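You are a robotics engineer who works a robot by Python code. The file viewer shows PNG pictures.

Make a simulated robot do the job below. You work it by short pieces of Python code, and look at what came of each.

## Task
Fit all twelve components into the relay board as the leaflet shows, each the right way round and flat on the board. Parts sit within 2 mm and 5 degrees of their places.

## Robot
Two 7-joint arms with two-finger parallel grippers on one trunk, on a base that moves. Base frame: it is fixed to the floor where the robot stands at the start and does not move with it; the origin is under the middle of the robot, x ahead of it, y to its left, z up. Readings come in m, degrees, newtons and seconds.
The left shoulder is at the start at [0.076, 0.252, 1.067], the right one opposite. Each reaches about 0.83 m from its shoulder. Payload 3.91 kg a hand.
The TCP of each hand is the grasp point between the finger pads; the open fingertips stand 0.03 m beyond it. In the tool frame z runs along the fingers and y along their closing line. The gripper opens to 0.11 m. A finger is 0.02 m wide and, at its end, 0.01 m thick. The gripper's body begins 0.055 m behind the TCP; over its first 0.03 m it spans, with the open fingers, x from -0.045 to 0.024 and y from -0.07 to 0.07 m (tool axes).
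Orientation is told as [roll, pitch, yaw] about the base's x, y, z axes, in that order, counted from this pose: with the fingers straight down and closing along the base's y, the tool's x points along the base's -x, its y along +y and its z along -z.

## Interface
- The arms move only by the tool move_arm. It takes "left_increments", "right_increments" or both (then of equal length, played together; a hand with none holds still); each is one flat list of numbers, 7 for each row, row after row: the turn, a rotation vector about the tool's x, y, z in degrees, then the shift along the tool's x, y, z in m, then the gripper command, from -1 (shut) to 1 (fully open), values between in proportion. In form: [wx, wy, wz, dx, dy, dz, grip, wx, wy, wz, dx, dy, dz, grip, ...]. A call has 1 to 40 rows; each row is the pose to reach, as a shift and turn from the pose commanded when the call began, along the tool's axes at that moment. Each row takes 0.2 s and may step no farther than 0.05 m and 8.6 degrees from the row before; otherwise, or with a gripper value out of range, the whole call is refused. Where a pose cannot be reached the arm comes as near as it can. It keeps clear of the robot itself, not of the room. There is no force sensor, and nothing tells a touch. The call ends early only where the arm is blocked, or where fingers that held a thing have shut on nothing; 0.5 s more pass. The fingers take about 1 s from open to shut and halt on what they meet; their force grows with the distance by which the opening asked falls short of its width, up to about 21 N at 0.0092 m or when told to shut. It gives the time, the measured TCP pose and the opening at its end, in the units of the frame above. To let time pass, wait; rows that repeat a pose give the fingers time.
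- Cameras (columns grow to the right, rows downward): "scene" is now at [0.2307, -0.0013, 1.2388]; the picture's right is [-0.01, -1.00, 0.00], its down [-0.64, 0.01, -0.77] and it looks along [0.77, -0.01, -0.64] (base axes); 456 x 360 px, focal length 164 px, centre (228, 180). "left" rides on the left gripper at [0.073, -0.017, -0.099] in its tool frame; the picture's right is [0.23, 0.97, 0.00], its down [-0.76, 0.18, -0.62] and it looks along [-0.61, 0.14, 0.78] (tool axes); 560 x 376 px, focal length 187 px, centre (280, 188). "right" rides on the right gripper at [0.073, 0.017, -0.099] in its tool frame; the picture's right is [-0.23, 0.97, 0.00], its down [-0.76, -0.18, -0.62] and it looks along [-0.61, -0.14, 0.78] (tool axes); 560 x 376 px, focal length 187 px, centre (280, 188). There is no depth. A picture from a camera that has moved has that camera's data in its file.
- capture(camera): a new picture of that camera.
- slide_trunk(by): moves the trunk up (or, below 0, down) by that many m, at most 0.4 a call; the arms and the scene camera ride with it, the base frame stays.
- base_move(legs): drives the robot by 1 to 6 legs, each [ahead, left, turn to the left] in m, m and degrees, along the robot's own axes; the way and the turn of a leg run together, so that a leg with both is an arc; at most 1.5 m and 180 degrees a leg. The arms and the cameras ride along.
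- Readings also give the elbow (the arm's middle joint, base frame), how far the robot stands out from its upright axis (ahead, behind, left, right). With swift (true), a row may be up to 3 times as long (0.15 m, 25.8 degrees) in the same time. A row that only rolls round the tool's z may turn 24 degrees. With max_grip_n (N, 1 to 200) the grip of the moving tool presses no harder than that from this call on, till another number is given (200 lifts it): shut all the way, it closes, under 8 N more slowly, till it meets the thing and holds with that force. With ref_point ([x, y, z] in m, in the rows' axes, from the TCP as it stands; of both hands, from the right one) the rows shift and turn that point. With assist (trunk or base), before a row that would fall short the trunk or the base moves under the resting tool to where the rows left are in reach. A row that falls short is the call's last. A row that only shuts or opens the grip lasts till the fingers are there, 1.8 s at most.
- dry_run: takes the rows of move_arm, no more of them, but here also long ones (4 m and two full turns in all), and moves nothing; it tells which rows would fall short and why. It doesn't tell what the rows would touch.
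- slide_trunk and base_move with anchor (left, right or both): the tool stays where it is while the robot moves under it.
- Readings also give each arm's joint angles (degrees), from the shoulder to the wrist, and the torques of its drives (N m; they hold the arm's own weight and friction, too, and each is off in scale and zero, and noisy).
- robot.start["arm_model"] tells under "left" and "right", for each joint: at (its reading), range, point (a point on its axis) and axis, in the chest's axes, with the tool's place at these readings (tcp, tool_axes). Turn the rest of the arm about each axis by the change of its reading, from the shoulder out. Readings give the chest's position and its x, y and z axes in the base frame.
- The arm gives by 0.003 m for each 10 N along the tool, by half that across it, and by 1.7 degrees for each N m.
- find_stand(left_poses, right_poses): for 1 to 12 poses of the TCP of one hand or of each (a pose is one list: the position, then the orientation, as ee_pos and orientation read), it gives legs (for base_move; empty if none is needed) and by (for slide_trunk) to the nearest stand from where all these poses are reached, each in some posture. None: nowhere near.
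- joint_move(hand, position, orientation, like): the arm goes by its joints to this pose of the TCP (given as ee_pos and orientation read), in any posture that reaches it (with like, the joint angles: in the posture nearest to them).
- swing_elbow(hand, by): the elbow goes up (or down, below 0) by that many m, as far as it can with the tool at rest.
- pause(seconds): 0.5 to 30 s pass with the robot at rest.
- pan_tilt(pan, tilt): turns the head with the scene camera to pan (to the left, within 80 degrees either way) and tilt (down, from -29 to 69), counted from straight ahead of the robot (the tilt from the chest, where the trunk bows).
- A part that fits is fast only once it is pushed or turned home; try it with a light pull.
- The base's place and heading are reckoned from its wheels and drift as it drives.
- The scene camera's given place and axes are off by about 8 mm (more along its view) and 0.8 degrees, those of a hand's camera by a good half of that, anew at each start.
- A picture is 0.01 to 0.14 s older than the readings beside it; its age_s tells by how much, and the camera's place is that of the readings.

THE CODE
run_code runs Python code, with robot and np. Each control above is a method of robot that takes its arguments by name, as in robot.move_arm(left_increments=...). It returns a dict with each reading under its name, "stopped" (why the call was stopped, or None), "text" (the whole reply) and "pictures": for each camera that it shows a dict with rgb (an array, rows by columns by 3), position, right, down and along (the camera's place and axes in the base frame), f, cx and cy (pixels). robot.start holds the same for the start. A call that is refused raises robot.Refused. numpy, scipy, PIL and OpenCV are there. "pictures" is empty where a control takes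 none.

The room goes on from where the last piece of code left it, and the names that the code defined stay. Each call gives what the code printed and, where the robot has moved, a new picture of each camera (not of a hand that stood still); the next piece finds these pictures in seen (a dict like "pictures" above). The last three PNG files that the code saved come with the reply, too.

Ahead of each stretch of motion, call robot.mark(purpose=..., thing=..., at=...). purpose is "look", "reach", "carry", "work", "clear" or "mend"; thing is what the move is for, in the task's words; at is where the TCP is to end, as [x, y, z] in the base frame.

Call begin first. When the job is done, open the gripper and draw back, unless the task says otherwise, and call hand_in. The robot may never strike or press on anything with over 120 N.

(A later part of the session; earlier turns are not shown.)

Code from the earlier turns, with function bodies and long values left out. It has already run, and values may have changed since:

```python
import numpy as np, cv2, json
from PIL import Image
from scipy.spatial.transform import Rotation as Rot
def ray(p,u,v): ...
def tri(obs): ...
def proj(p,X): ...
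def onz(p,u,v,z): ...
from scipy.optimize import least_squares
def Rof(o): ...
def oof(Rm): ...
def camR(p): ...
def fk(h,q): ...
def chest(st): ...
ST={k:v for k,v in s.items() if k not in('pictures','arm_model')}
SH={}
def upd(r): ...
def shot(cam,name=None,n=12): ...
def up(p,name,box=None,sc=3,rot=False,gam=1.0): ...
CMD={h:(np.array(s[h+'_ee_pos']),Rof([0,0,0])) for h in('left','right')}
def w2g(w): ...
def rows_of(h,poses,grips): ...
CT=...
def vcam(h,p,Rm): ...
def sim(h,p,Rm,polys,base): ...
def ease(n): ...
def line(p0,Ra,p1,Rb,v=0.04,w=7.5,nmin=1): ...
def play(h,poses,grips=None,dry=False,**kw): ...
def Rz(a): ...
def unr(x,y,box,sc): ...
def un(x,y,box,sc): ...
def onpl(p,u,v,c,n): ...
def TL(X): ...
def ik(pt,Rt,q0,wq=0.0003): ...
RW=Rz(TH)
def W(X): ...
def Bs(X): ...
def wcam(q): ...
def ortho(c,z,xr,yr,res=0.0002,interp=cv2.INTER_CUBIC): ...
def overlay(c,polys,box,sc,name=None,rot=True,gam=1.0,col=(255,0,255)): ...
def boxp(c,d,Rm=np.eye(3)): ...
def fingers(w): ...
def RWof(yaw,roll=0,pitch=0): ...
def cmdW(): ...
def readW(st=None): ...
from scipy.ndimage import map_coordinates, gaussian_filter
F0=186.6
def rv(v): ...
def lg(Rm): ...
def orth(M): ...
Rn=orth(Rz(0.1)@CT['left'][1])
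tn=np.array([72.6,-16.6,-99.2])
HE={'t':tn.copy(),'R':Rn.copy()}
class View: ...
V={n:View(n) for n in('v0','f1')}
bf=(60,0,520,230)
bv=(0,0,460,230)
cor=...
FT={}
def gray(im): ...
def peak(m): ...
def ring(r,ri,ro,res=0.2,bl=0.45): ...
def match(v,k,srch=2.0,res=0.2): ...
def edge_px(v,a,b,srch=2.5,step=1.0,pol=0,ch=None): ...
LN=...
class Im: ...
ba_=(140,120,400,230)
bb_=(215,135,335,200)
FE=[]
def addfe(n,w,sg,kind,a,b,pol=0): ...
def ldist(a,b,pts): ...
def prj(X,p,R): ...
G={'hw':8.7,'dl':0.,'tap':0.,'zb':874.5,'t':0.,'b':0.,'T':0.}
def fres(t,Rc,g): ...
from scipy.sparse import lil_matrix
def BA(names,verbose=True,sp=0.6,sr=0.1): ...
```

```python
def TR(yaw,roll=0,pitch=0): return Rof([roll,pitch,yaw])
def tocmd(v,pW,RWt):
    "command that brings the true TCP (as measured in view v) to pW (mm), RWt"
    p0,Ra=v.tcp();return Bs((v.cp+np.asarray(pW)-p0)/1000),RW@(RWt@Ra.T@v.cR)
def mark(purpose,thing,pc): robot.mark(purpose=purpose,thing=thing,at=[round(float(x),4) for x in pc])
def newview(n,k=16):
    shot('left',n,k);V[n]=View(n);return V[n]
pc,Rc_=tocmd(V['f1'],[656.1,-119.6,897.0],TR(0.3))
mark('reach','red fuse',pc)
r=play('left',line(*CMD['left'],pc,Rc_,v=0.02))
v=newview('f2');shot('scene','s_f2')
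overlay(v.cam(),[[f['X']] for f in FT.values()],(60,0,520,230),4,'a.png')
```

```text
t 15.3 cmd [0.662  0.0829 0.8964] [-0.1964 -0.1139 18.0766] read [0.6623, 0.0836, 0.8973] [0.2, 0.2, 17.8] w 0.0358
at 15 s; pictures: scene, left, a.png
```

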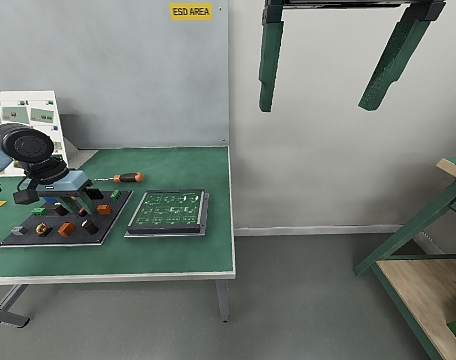

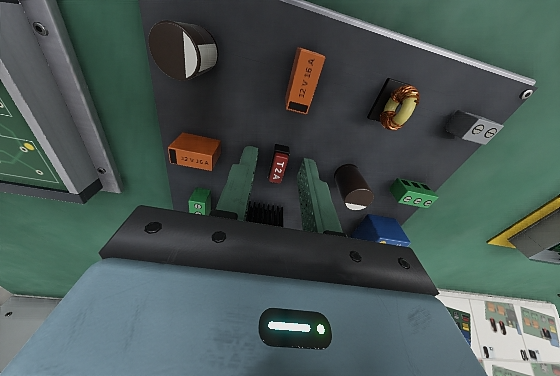

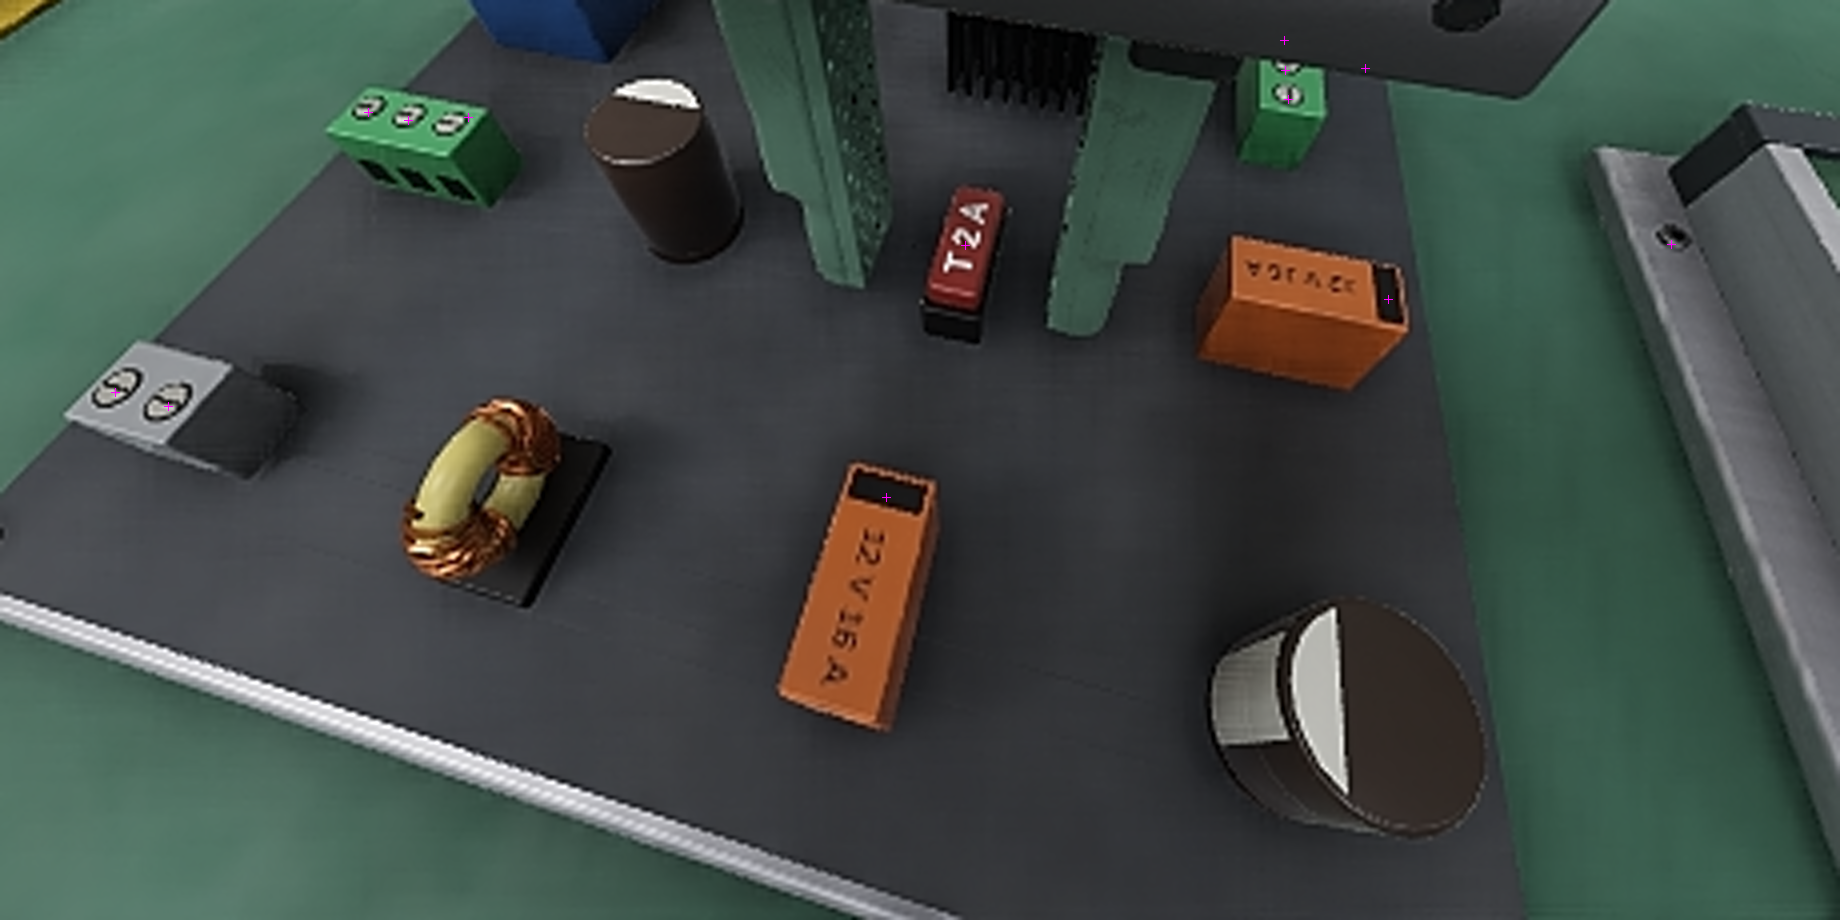

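```python
HELD=[]
def maskof(v):
    m=np.zeros((376,560),np.uint8)
    cv2.fillPoly(m,[np.array([[135,203],[416,243],[442,292],[490,376],[0,376],[90,260]])],1)
    for sg in(1,-1):
        for z0,z1,th in((30,5,10),(10,-55,18)):
            P_=np.array([[x,sg*(v.w/2+y),z] for x in(-10,10) for y in(0,th) for z in(z0,z1)])
            cv2.fillConvexPoly(m,cv2.convexHull(prj(P_,HE['t'],HE['R']).round().astype(np.int32)),1)
    for P_ in getattr(v,'held',[]): cv2.fillConvexPoly(m,cv2.convexHull(prj(P_,HE['t'],HE['R']).round().astype(np.int32)),1)
    for P_ in getattr(v,'occ',[]):
        if ((P_-v.p)@v.R)[:,2].min()>10: cv2.fillConvexPoly(m,cv2.convexHull(v.pr(P_).round().astype(np.int32)),1)
    return m
def pnp(v,sp=0.7,sr=0.12):
    ks=list(v.obs);X=np.array([FT[k]['X'] for k in ks]).reshape(-1,3);uv=np.array([v.obs[k] for k in ks]).reshape(-1,2)
    def f(x):
        p=v.p+x[:3];R_=rv(x[3:])@v.R;Rt=R_@HE['R'].T;e=((prj(X,p,R_)-uv)/0.2).ravel()
        return np.r_[(p-Rt@HE['t']-v.tp)/sp,lg(Rt@v.tR.T)/sr,e/(1+(e/2.5)**2)**.25]
    o=least_squares(f,np.zeros(6));v.p=v.p+o.x[:3];v.R=rv(o.x[3:])@v.R
    return dict(zip(ks,np.linalg.norm(v.pr(X)-uv,axis=1)))
def track(v,thr=0.65,verbose=True,srchs=(3.0,1.2)):
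    m=maskof(v)
    for sr_ in srchs:
        v.obs={}
        for k,f in FT.items():
            if k in getattr(v,'gone',()): continue
            if ((f['X']-v.p)@v.R)[2]<20: continue
            uv=v.pr(f['X']+f['r']*0.9*np.array([[1,0,0],[-1,0,0],[0,1,0],[0,-1,0],[0,0,0]])).astype(int)
            if uv.min()<0 or uv[:,0].max()>559 or uv[:,1].max()>375 or m[uv[:,1],uv[:,0]].any(): continue
            o=match(v,k,sr_)
            if o and o[1]>thr: v.obs[k]=o[0]
        e=pnp(v)
    if verbose:
        p,R_=v.tcp();print(v.name,len(e),'feat, med px',np.round(np.median(list(e.values())),2),{k:round(float(x),1) for k,x in e.items() if x>0.7},'TCP',p.round(2),oof(R_).round(2),'-read',(p-v.tp).round(2),'-cmd',(p-v.cp).round(2))
def addft(k,n,uv,z,r_): FT[k]=dict(X=V[n].onz(uv,z),r=r_,ref=n,uv=np.array(uv))
v=V['f2'];track(v)
for k,a,z,r_ in(('gy1',(117,387),880,4.8),('gy2',(168,401),880,4.8),('ga1',(369,107),880,4.2),('ga2',(409,115),880,4.2),('ga3',(450,123),880,4.2),('gb3',(1288,94),880,4.2),('fuse',(967,237),877.5,4.4),('oa',(887,491),887,5.2),('ob',(1389,293),887,4.5),('oa2',(870,555),887,5),('oa3',(843,650),887,5),('ob2',(1330,284),887,4.5),('ob3',(1275,272),887,4.5),('cb1',(1335,625),897,3),('cb2',(1343,775),897,3),('ca',(657,100),897,7)):
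    addft(k,'f2',unr(*a,bf,4),z,r_)
addft('pT2','f1',unr(1688,436,bf,4),875,2.6)
for k,a in(('pY2',(1456,695)),('pF2',(1501,843)),('pU1',(1521,712)),('pU2',(1616,736)),('pL1',(1506,557)),('pL2',(1519,591)),('pL3',(1568,570)),('pL4',(1582,605)),('pC1',(1656,607)),('pD1',(1783,635)),('pK1',(1676,737)),('pK2',(1690,769)),('pK3',(1765,757)),('pK4',(1751,783)),('pG1',(1599,868)),('pG2',(1640,880))):
    addft(k,'v0',unr(*a,bv,4),875,3)
v.lobs=[]
for g,ax,a,b in(('t',0,(10,482),(150,345)),('t',1,(10,594),(940,907)),('t',0,(1392,100),(1523,900))):
    A_,B_,sd,fr=edge_px(v,unr(*a,bf,4),unr(*b,bf,4),srch=1.5);v.lobs.append((g,ax,A_,B_));print(sd,fr)
for it in range(2):
    for n in V: track(V[n],thr=0.6,verbose=False,srchs=(2.5,))
    BA(list(V),verbose=it)
for k in FT: print(k,FT[k]['X'].round(1),[np.round(np.linalg.norm(v.pr(FT[k]['X'])-v.obs[k]),1).item() if k in v.obs else '-' for v in V.values()])
```

```text
f2 13 feat, med px 0.19 {'ob': 0.9} TCP [ 655.83 -119.44  896.16] [0.3  0.12 0.15] -read [-0.96 -0.01 -1.14] -cmd [-0.42  0.54 -0.27]
0.29818642192728817 0.8367346938775511
0.07939487800439535 1.0
0.15039150516602656 0.9852216748768473
HE t [  77.66  -17.7  -100.28] [0.37 0.4  0.43] rot [-0.145 -0.498 -0.556] [0.109 0.114 0.127]
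{'hw': (9.54, 0.15), 'dl': (-0.01, 0.13), 'tap': (0.17, 0.33), 'zb': (877.05, 1.41), 't': (0.37, 0.15), 'b': (0.22, 0.17), 'T': (0.36, 0.29)} finger rms 0.63
v0 44 px rms 0.06 tcp-read [ 0.05  0.09 -0.24] [-0.01 -0.03  0.02] tcp-cmd [ 0.05  0.09 -0.24] cam-given [ 5.25 -1.51 -1.3 ]
f1 36 px rms 0.04 tcp-read [ 0.49 -0.18  0.54] [-0.01  0.01  0.08] tcp-cmd [0.19 0.41 1.04] cam-given [ 6.09 -1.72 -2.21]
f2 22 px rms 0.05 tcp-read [-0.54  0.09 -0.3 ] [ 0.02 -0.01 -0.1 ] tcp-cmd [0.   0.64 0.57] cam-given [ 4.91 -1.48 -2.05]
sFL [568.1  29.1 862.7] [0.1, 0.0, 0.1]
sBR [ 744.8 -206.2  862. ] [0.1, 0.1, '-']
gy1 [593.3   8.9 879.9] [0.0, 0.0, 0.0]
gy2 [593.4  -1.1 879.8] [0.0, 0.0, 0.0]
ga1 [657.2  14.5 879.8] [0.1, 0.0, 0.1]
ga2 [657.    4.1 880. ] [0.2, 0.2, 0.0]
ga3 [657.4  -5.5 879.6] [0.0, 0.1, 0.0]
gb1 [ 729.8 -180.   877.8] [0.2, '-', '-']
gb2 [ 719.3 -179.8  879.1] [0.0, 0.0, '-']
gb3 [ 709.2 -179.8  879. ] ['-', 0.0, 0.0]
bdot [703.2  -6.8 893.5] [0.0, 0.0, '-']
fuse [ 656.4 -119.4  877.7] [0.0, 0.1, 0.1]
oa [ 606.5 -119.7  885.2] [0.0, 0.0, 0.0]
ob [ 657.  -192.7  885.9] [0.2, 0.0, 0.1]
pT1 [ 701.9 -298.1  877.1] [0.2, 0.1, 0.1]
pT3 [ 697.1 -323.2  877.1] [0.1, 0.1, '-']
pT4 [ 687.1 -323.3  877.1] [0.0, 0.0, '-']
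pY1 [ 649.9 -294.7  877.1] [0.0, 0.0, '-']
pF1 [ 615.1 -295.4  877.1] [0.1, 0.1, '-']
ydot [ 678.7 -293.3  877.1] [0.0, 0.0, 0.0]
fx1 [ 707.3 -270.1  857.3] [0.3, 0.1, 0.2]
fx2 [ 607.9 -270.6  857.2] [0.0, 0.0, 0.0]
oa2 [ 598.  -119.9  885.3] [0.0, 0.0, 0.0]
oa3 [ 586.8 -119.9  884.9] [0.1, 0.1, 0.1]
ob2 [ 656.8 -183.2  885.5] [0.1, 0.1, 0.0]
ob3 [ 657.  -174.1  885.5] [0.0, 0.0, 0.0]
cb1 [ 602.5 -177.3  894.5] [0.0, 0.1, 0.1]
cb2 [ 588.2 -176.7  895.8] [0.1, 0.0, 0.0]
ca [660.9 -58.1 896. ] [0.1, 0.0, 0.0]
pT2 [ 682.  -298.3  877.1] [0.0, 0.0, 0.0]
pY2 [ 650.1 -317.1  877.1] [0.0, 0.0, '-']
pF2 [ 615.1 -317.1  877.1] [0.0, 0.0, '-']
pU1 [ 650.2 -335.1  877.1] [0.1, 0.0, '-']
pU2 [ 650.3 -360.5  877.1] [0.0, '-', '-']
pL1 [ 697.1 -348.5  877.1] [0.1, 0.1, '-']
pL2 [ 687.2 -348.6  877.1] [0.0, 0.0, '-']
pL3 [ 697.2 -366.7  877.1] [0.0, 0.0, '-']
pL4 [ 687.4 -366.6  877.1] [0.1, 0.0, '-']
pC1 [ 692.3 -390.5  877.1] [0.0, '-', '-']
pD1 [ 692.6 -426.3  877.1] [0.0, '-', '-']
pK1 [ 654.2 -378.1  877.1] [0.0, '-', '-']
pK2 [ 646.7 -378.2  877.1] [0.0, '-', '-']
pK3 [ 654.4 -401.1  877.1] [0.0, '-', '-']
pK4 [ 646.7 -393.6  877.1] [0.0, '-', '-']
pG1 [ 615.3 -341.   877.1] [0.0, '-', '-']
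pG2 [ 615.3 -351.2  877.1] [0.0, '-', '-']
at 15 s; pictures: none, as the robot has not moved
```

```python
def box_edges(c,d,Rm,cam):
    out=[];q=(cam-c)@Rm;d=np.asarray(d,float)
    for ax in range(3):
        a1,a2=[i for i in range(3) if i!=ax]
        for s1 in(-1,1):
            for s2 in(-1,1):
                v1=q[a1]*s1>d[a1]/2;v2=q[a2]*s2>d[a2]/2
                e=np.zeros((2,3));e[:,a1]=s1*d[a1]/2;e[:,a2]=s2*d[a2]/2;e[:,ax]=[-d[ax]/2,d[ax]/2]
                out.append((c+e@Rm.T,v1 or v2))
    return out
def find_edges(v,seg,srch,trim=0.15,mask=None):
    a,b=v.pr(seg);a,b=a+(b-a)*trim,b+(a-b)*trim;Ln=np.linalg.norm(b-a)
    if Ln<1.0: return np.zeros((0,2))
    t=(b-a)/Ln;nn=np.array([-t[1],t[0]]);ss=np.linspace(0,Ln,max(2,int(Ln)+1));oo=np.arange(-srch-1.5,srch+1.51,0.1)
    uv=a+ss[:,None,None]*t+oo[None,:,None]*nn
    g=np.linalg.norm(gaussian_filter(v.samp(uv),(0.8,4,0),order=(0,1,0)),axis=2)*10
    g=g[:,15:-15];oo=oo[15:-15];j=g.argmax(1);P_=a+ss[:,None]*t+oo[j][:,None]*nn
    ok=(j>0)&(j<len(oo)-1)&(g.max(1)>14)&(P_.min(1)>1)&(P_[:,0]<558)&(P_[:,1]<374)
    P_=P_[ok]
    if mask is not None and len(P_): P_=P_[mask[P_[:,1].astype(int),P_[:,0].astype(int)]==0]
    return P_
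def fitmodel(model,x0,sig,views,srchs=(2,1.2,0.8),usemask=True):
    x0=np.array(x0,float);sig=np.array(sig,float);x=x0.copy();ms=[maskof(v) if usemask else None for v in views]
    for sr_ in srchs:
        E=[[(i,find_edges(v,sg,sr_,mask=m)) for i,(sg,vis) in enumerate(model(x,v.p)) if vis] for v,m in zip(views,ms)]
        def f(x):
            o=[(x-x0)/sig]
            for v,ee in zip(views,E):
                M=model(x,v.p)
                for i,P_ in ee:
                    if len(P_): e=ldist(*v.pr(M[i][0]),P_)/0.4;o.append(e/(1+(e/1.5)**2)**.3)
            return np.concatenate(o)
        o=least_squares(f,x,diff_step=None,x_scale=1.0);x=o.x
    sd=np.sqrt(np.diag(np.linalg.inv(o.jac.T@o.jac)))
    return x,sd
def showmodel(model,x,views,name,half=32,sc=9,gam=0.6,cen=None):
    ims=[]
    for v in views:
        M=[sg for sg,vis in model(x,v.p) if vis];c=v.pr(np.concatenate(M).mean(0)).round().astype(int)
        c=np.clip(c,half,[560-half,376-half]);ims.append(overlay(v.cam(),M,(c[0]-half,c[1]-half,c[0]+half,c[1]+half),sc,gam=gam,col=(0,255,255)))
    im=np.hstack(ims)
    if name: Image.fromarray(im).save(name)
    return im
def mbox(x,cam): return box_edges(np.array([x[0],x[1],x[2]+x[6]/2]),x[4:7],Rz(x[3]),cam)
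vs=[V[n] for n in('v0','f1','f2')];ims=[]
for nm,x0 in(('ob',[657,-180.5,860.3,180.4,29,12.7,25]),('ga',[656,4.3,860.3,.4,30,13,19]),('bl',[718,5,860.3,90.4,42,35,33])):
    x,sd=fitmodel(mbox,x0,[3]*7,vs);print(nm,x.round(2),sd.round(2));ims.append(showmodel(mbox,x,vs,None,half=34,sc=7))
Image.fromarray(np.vstack(ims)).save('a.png')
up(V['f2'],'b.png',box=(255,138,305,190),sc=20,rot=True,gam=0.55)
```

```text
ob [ 654.74 -180.97  856.3   183.89   25.16   13.94   27.59] [0.45 0.27 1.27 0.55 0.4  0.17 0.93]
ga [654.16   2.3  862.82  -2.57  24.15  15.63  18.53] [0.15 0.2  0.39 0.7  0.19 0.18 0.32]
bl [717.43   4.42 860.42  90.57  34.6   38.93  32.23] [0.28 0.25 0.32 0.44 0.17 0.28 0.22]
Traceback (most recent call last):
  File "code20", line 50, in <module>
    up(V['f2'],'b.png',box=(255,138,305,190),sc=20,rot=True,gam=0.55)
    ~~^^^^^^^^^^^^^^^^^^^^^^^^^^^^^^^^^^^^^^^^^^^^^^^^^^^^^^^^^^^^^^^
  File "code4", line 18, in up
    if box is not None: im=im[box[1]:box[3],box[0]:box[2]]
                           ~~^^^^^^^^^^^^^^^^^^^^^^^^^^^^^
TypeError: 'View' object is not subscriptable
at 15 s; pictures: a.png
```

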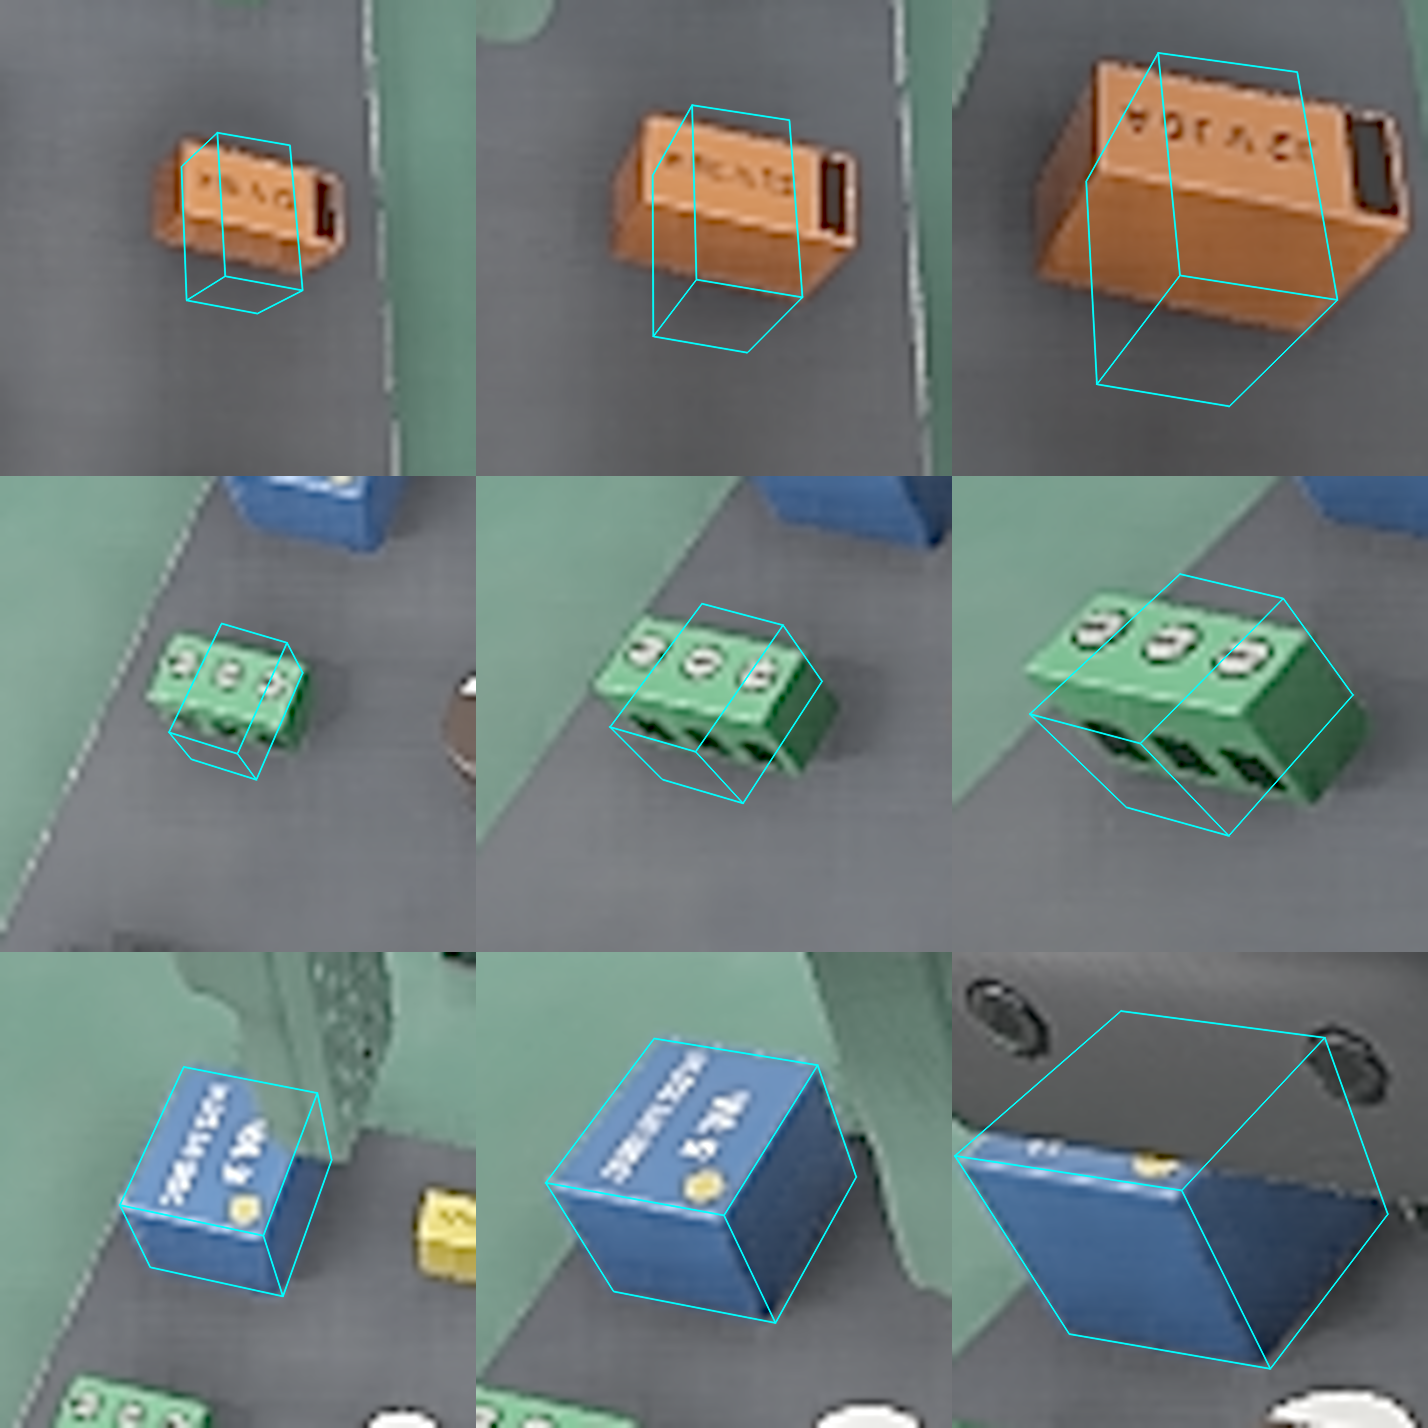

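```python
PX={};ims=[]
for nm,x0 in(('ob',[657,-180.8,860.3,90.4,29,12.7,25]),('ga',[656,4.3,860.3,-89.6,30,13,19]),('bl',[718,4.4,860.3,.4,41,35,33]),('oa',[594.8,-119.8,860.3,-179.6,29,12.7,25]),('gy',[594.4,4,860.3,90.4,20,14,19]),('gb',[719,-180.6,860.3,.4,30,13,19])):
    x,sd=fitmodel(mbox,x0,[2,2,1,2,2,2,2],vs,srchs=(1.5,1.2,1.0));PX[nm]=x;print(nm,x.round(2),sd.round(2));ims.append(showmodel(mbox,x,vs[1:],None,half=36,sc=6))
Image.fromarray(np.hstack([np.vstack(ims[:3]),np.vstack(ims[3:])])).save('a.png')
up(V['f2'].img,'b.png',box=(255,138,305,190),sc=20,rot=True,gam=0.55);
```

```text
ob [ 657.04 -180.93  860.82   89.99   28.03   12.87   23.99] [0.11 0.07 0.24 0.22 0.08 0.07 0.14]
ga [655.95   4.14 861.28 -89.86  30.16  13.54  18.06] [0.09 0.16 0.22 0.22 0.14 0.08 0.15]
bl [718.01   4.93 860.84  -0.24  40.64  34.07  30.53] [0.2  0.17 0.24 0.24 0.24 0.16 0.15]
oa [ 594.4  -119.84  860.73 -179.78   28.03   12.77   24.49] [0.04 0.04 0.52 0.15 0.08 0.05 0.5 ]
gy [594.13   3.66 861.08  90.88  20.02  13.6   18.45] [0.03 0.14 0.23 0.17 0.09 0.05 0.18]
gb [ 719.14 -180.82  860.65    0.17   30.42   13.66   17.85] [0.28 0.12 0.49 0.35 0.24 0.1  0.35]
at 15 s; pictures: a.png, b.png
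```

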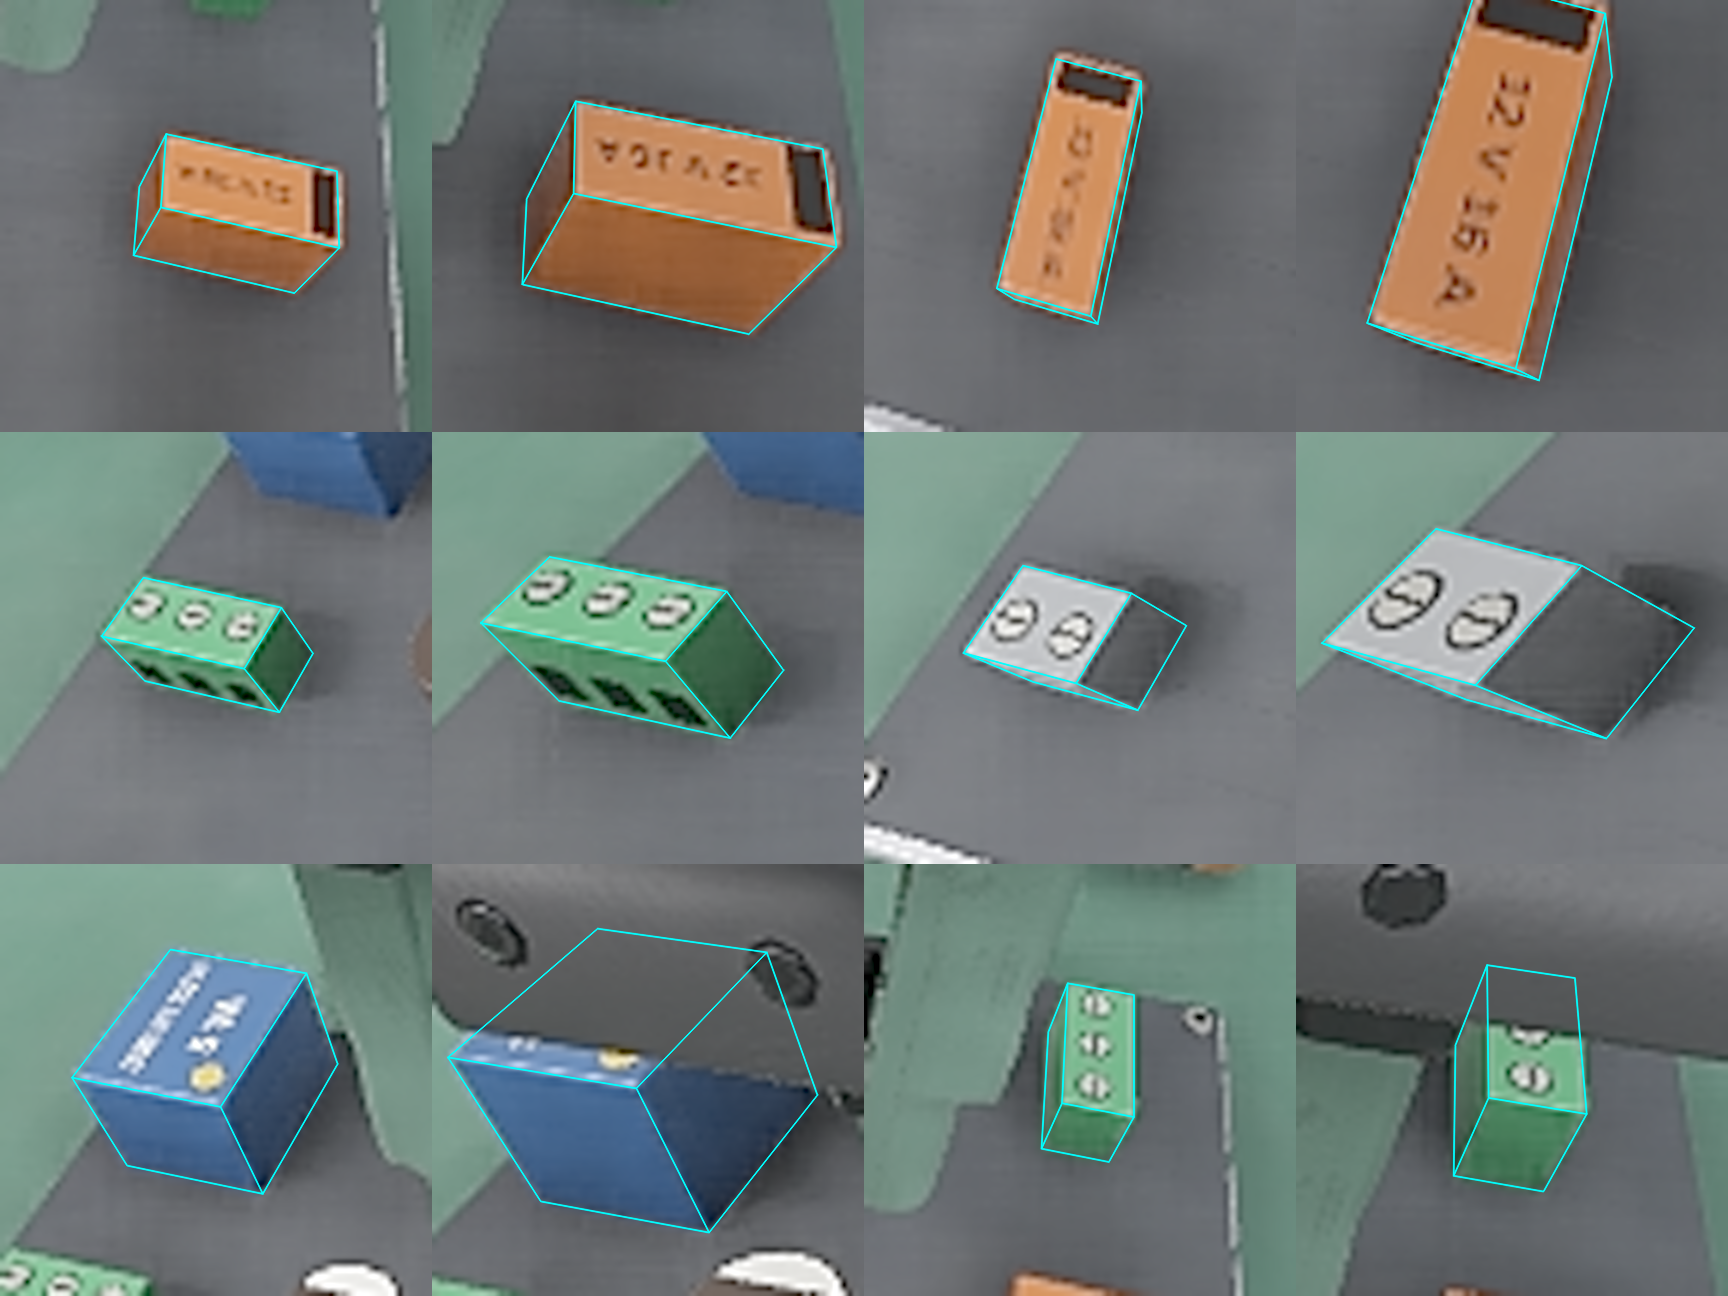

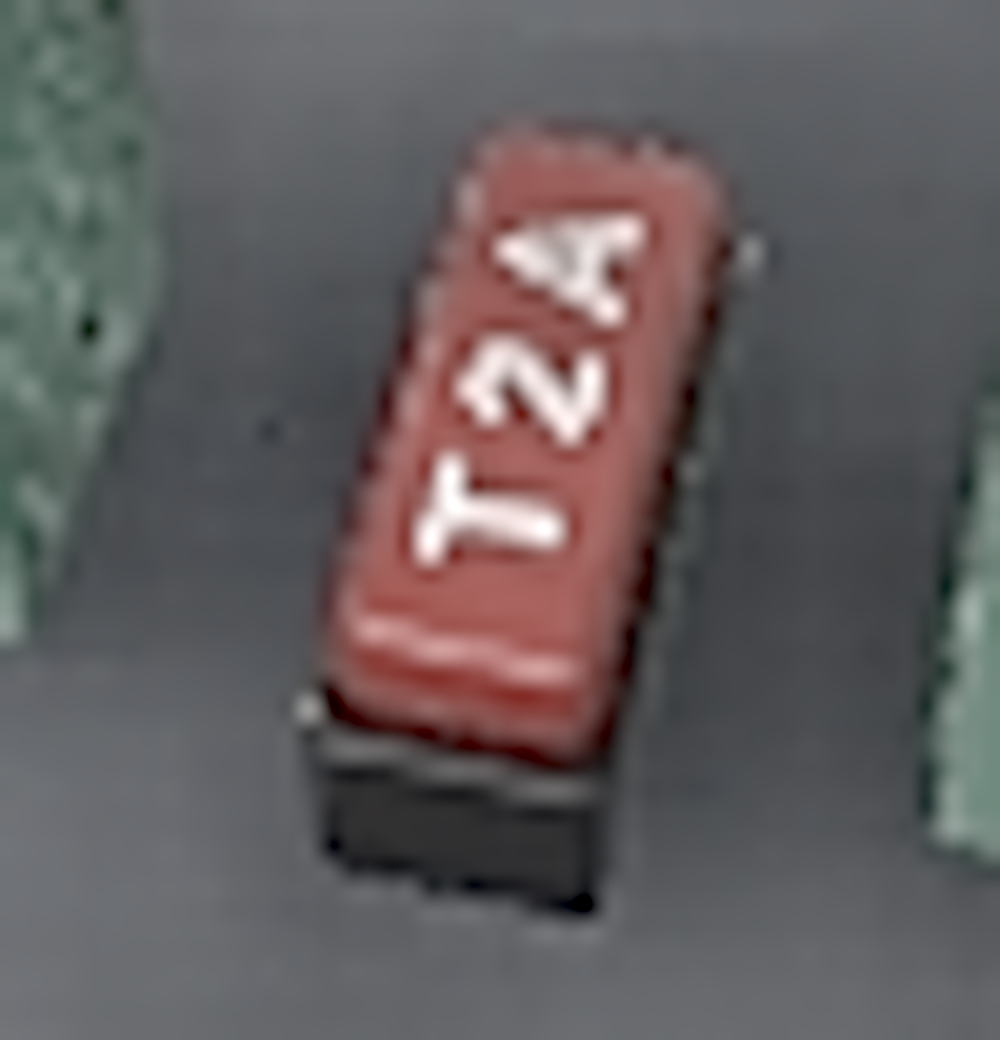

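```python
ZF=860.8
def torq(): return np.array(ST['left_joint torques'])
pc,Rc_=tocmd(V['f2'],[656.6,-119.3,ZF+33],TR(0.35));Rc_=CMD['left'][1]
mark('reach','red fuse',pc)
r=play('left',[(pc,Rc_),(pc,Rc_)],[w2g(0.026),-1.0]);print(torq())
v=newview('f3');v.gone={'fuse'};track(v)
def crop(v,name=None,sc=12,gam=0.6,box=(240,125,320,200)): return up(v.img,name,box=box,sc=sc,rot=True,gam=gam)
crop(v,'a.png');print(match(v,'fuse'))
```

```text
t 16.0 cmd [0.6623 0.0831 0.8932] [-0.1964 -0.1139 18.0766] read [0.6618, 0.0822, 0.8935] [-0.3, 0.1, 17.8] w 0.011
[11.07 -1.29  7.83 -0.51  0.08 -0.05 -0.14]
f3 20 feat, med px 0.07 {} TCP [ 656.07 -119.04  894.55] [-0.27  0.17  0.21] -read [0.18 1.57 1.05] -cmd [-0.53  0.9   1.32]
(array([278.4504, 172.7964]), np.float32(0.88451433), array([0.0428, 0.3027, 0.    ]))
at 16 s; pictures: scene, left, a.png
```

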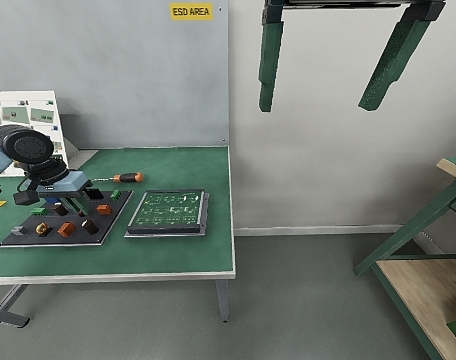

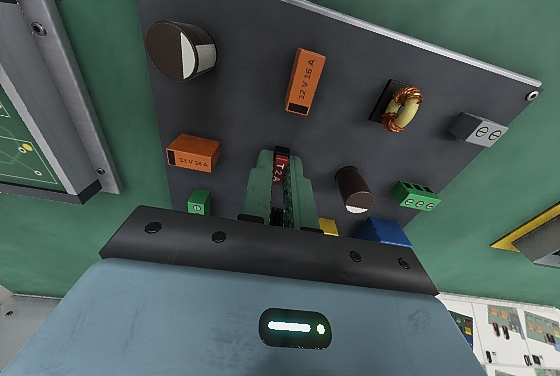

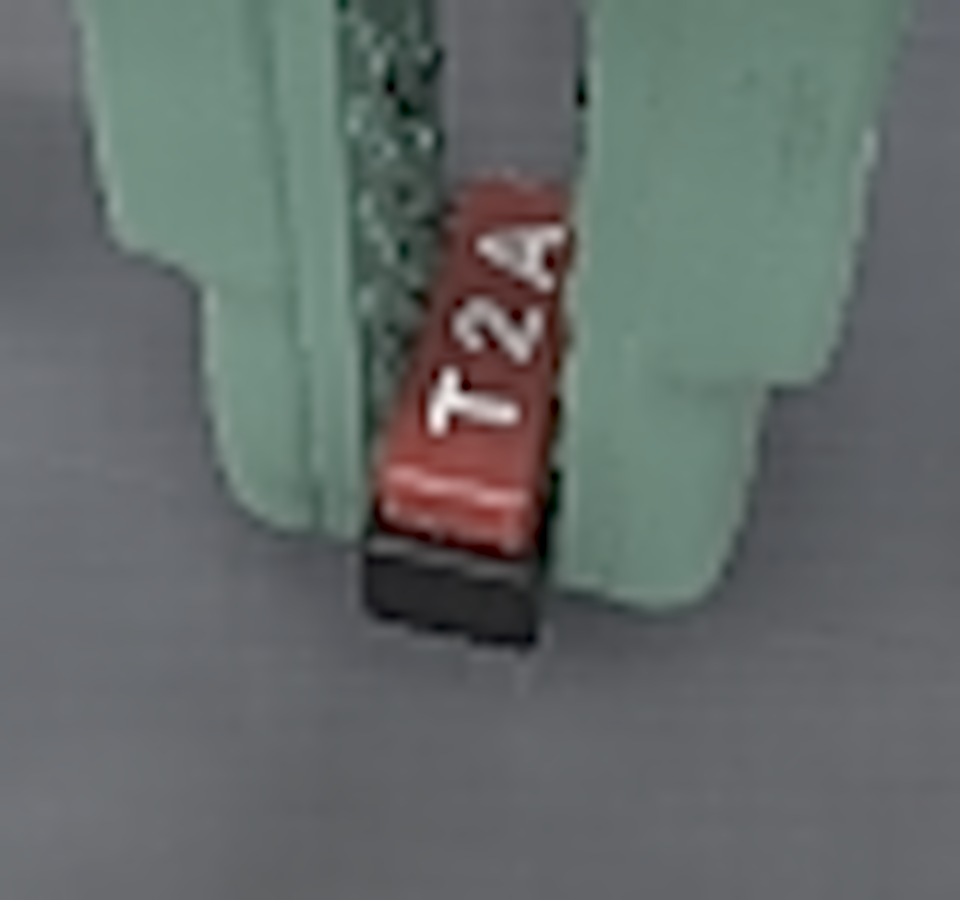

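```python
def sm(t): t=np.clip(t,0,1);return 3*t*t-2*t**3
DIM={'fuse':(28,12,17),'gy':(20.3,13.7,19),'ga':(30.5,13.7,19),'gb':(30.5,13.7,19),'ye':(27,13,21),'oa':(29,13,25),'ob':(29,13,25),'ch':(27,17,29),'bl':(42,35,32),'hs':(35,19,31),'ca':(21,21,36),'cb':(21,21,36)}
def slot(i,j): return np.array([656.25,-88.4,0])+Rz(0.35)@np.array([(i-1)*61.9,(1.5-j)*61.7,0])+[0,0,ZF]
POSE={'gy':(slot(0,0),90),'ch':(slot(0,1),0),'oa':(slot(0,2),-180),'cb':(slot(0,3),90),'ga':(slot(1,0),-90),'ca':(slot(1,1),0),'fuse':(slot(1,2),0),'ob':(slot(1,3),90),'bl':(slot(2,0),0),'ye':(slot(2,1),90),'hs':(slot(2,2),90),'gb':(slot(2,3),0)}
def gridbox(lo_,hi_,st=3): return np.stack(np.meshgrid(*[np.linspace(a,b,max(2,int(abs(b-a)/st)+1)) for a,b in zip(lo_,hi_)]),-1).reshape(-1,3)
def clearance(path,ws,held=None,skip=(),zh=34):
    best={}
    pp=[CMD['left']]+list(path);ws=[ws[0]]+list(ws)
    for i in range(len(path)):
        for t in(0.25,.5,.75,1):
            p=W(pp[i][0]*(1-t)+pp[i+1][0]*t)*1000;R_=RW.T@pp[i][1]@rv(lg(pp[i][1].T@pp[i+1][1])*t);w=max(ws[i],ws[i+1])
            P_=[gridbox([-10,sg*w/2,8],[10,sg*(w/2+10),30]) for sg in(1,-1)]+[gridbox([-10,sg*w/2,-30],[10,sg*(w/2+17),9]) for sg in(1,-1)]
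            if held: d=DIM[held];P_.append(gridbox([-d[0]/2,-d[1]/2,zh-d[2]],[d[0]/2,d[1]/2,zh+6]))
            X=np.concatenate(P_)@R_.T+p
            for k,(c,yw) in POSE.items():
                if k==held or k in skip: continue
                d=np.array(DIM[k]);e=np.linalg.norm(np.maximum(np.abs((X-c-[0,0,d[2]/2])@Rz(yw))-d/2,0),axis=1).min();best[k]=min(best.get(k,1e9),e)
    return {k:round(float(e),1) for k,e in best.items() if e<20}
YAW=[0.6]
def arc(pc,Rc_,yaw1,zc,a=0.16,b=0.9,vmax=42,wmax=8.2,v0=9,v1=10):
    p0=W(CMD['left'][0])*1000;p1=W(pc)*1000;Ra=CMD['left'][1]
    y0=cmdW()[1][2];y0+=360*round((YAW[0]-y0)/360);dy=yaw1-y0;rest=lg(Rc_@(Rz(dy)@Ra).T)
    u=np.linspace(0,1,2001);h=sm((u-a)/(b-a))
    Pd=p0+(p1-p0)*h[:,None];Pd[:,2]=p0[2]+(zc-p0[2])*np.sin(np.pi/2*np.clip(u/0.4,0,1))-(zc-p1[2])*(1-np.sin(np.pi/2*np.clip((1-u)/0.35,0,1)))
    ds=np.linalg.norm(np.diff(Pd,axis=0),axis=1);S_=np.cumsum(ds)
    vv=np.minimum(vmax,np.minimum(np.sqrt(v0**2+2*7*S_),np.sqrt(v1**2+2*7*(S_[-1]-S_))))
    T=np.r_[0,np.cumsum(np.maximum(ds/vv,np.abs(np.diff(h)*dy)/wmax)+1e-9)];n=int(np.ceil(T[-1]));ii=np.searchsorted(T,T[-1]*np.arange(1,n+1)/n-1e-12).clip(0,2000)
    return [(Bs(Pd[i]/1000),rv(rest*h[i])@Rz(dy*h[i])@Ra) for i in ii]
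ZB=G['zb'];tgt=(FT['pF1']['X']+FT['pF2']['X'])/2
pc=Bs((tgt+[0,0,33.7+20])/1000);Rc_=RWof(-89.8)
path=arc(pc,Rc_,-89.8,950);print(len(path),clearance(path,[11]*len(path),'fuse'),play('left',path,dry=True)['text'])
print(np.array([np.r_[W(p)*1000,oof(RW.T@R_)] for p,R_ in path]).round(1))
```

```text
15 {} every row is in reach
[[ 656.6 -119.9  905.    -0.2   -0.1    0.6]
 [ 656.6 -119.9  922.8   -0.2   -0.1    0.6]
 [ 654.5 -129.3  941.7   -0.2   -0.1   -4. ]
 [ 650.9 -145.3  948.    -0.2   -0.1  -11.7]
 [ 647.4 -161.3  949.9   -0.2   -0.1  -19.5]
 [ 643.9 -177.1  950.    -0.1   -0.2  -27.2]
 [ 640.3 -193.2  950.    -0.1   -0.2  -35. ]
 [ 636.7 -209.1  950.    -0.1   -0.1  -42.7]
 [ 633.2 -224.9  950.    -0.1   -0.1  -50.4]
 [ 629.6 -241.   950.    -0.    -0.1  -58.2]
 [ 626.1 -256.8  950.    -0.    -0.1  -65.8]
 [ 622.6 -272.8  949.5   -0.    -0.1  -73.6]
 [ 619.  -288.7  947.7   -0.    -0.   -81.3]
 [ 615.6 -304.2  942.5   -0.    -0.   -88.8]
 [ 615.1 -306.2  930.8    0.     0.   -89.8]]
at 16 s; pictures: scene
```

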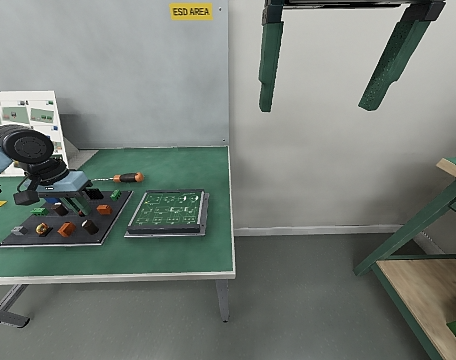

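```python
path=arc(pc,Rc_,-89.8,950,v0=2)
mark('carry','red fuse',pc)
r=play('left',path);YAW[0]=-89.8;print(torq(),ST['left_joint angles'])
v=newview('f4');v.gone={'fuse'};track(v,srchs=(4,1.5));shot('scene','s_f4')
overlay(v.cam(),[[f['X']] for f in FT.values()],(100,40,460,240),5,'a.png')
Image.fromarray(np.hstack([crop(V['f3'],sc=10),crop(v,sc=10)])).save('b.png')
```

```text
t 19.5 cmd [ 0.6787 -0.1071  0.9308] [  0.    0.  -72.3] read [0.6769, -0.1063, 0.9314] [-0.1, -0.1, -72.5] w 0.011
[11.67 -0.78  8.13 -0.95  0.    0.04 -0.08] [127.0, 48.8, -87.2, 110.2, 95.6, -95.0, -28.0]
f4 14 feat, med px 0.16 {} TCP [ 615.37 -303.31  931.13] [ -0.07   0.09 -89.88] -read [ 1.76  1.61 -0.27] -cmd [0.27 2.91 0.37]
at 19 s; pictures: scene, left, a.png, b.png
```

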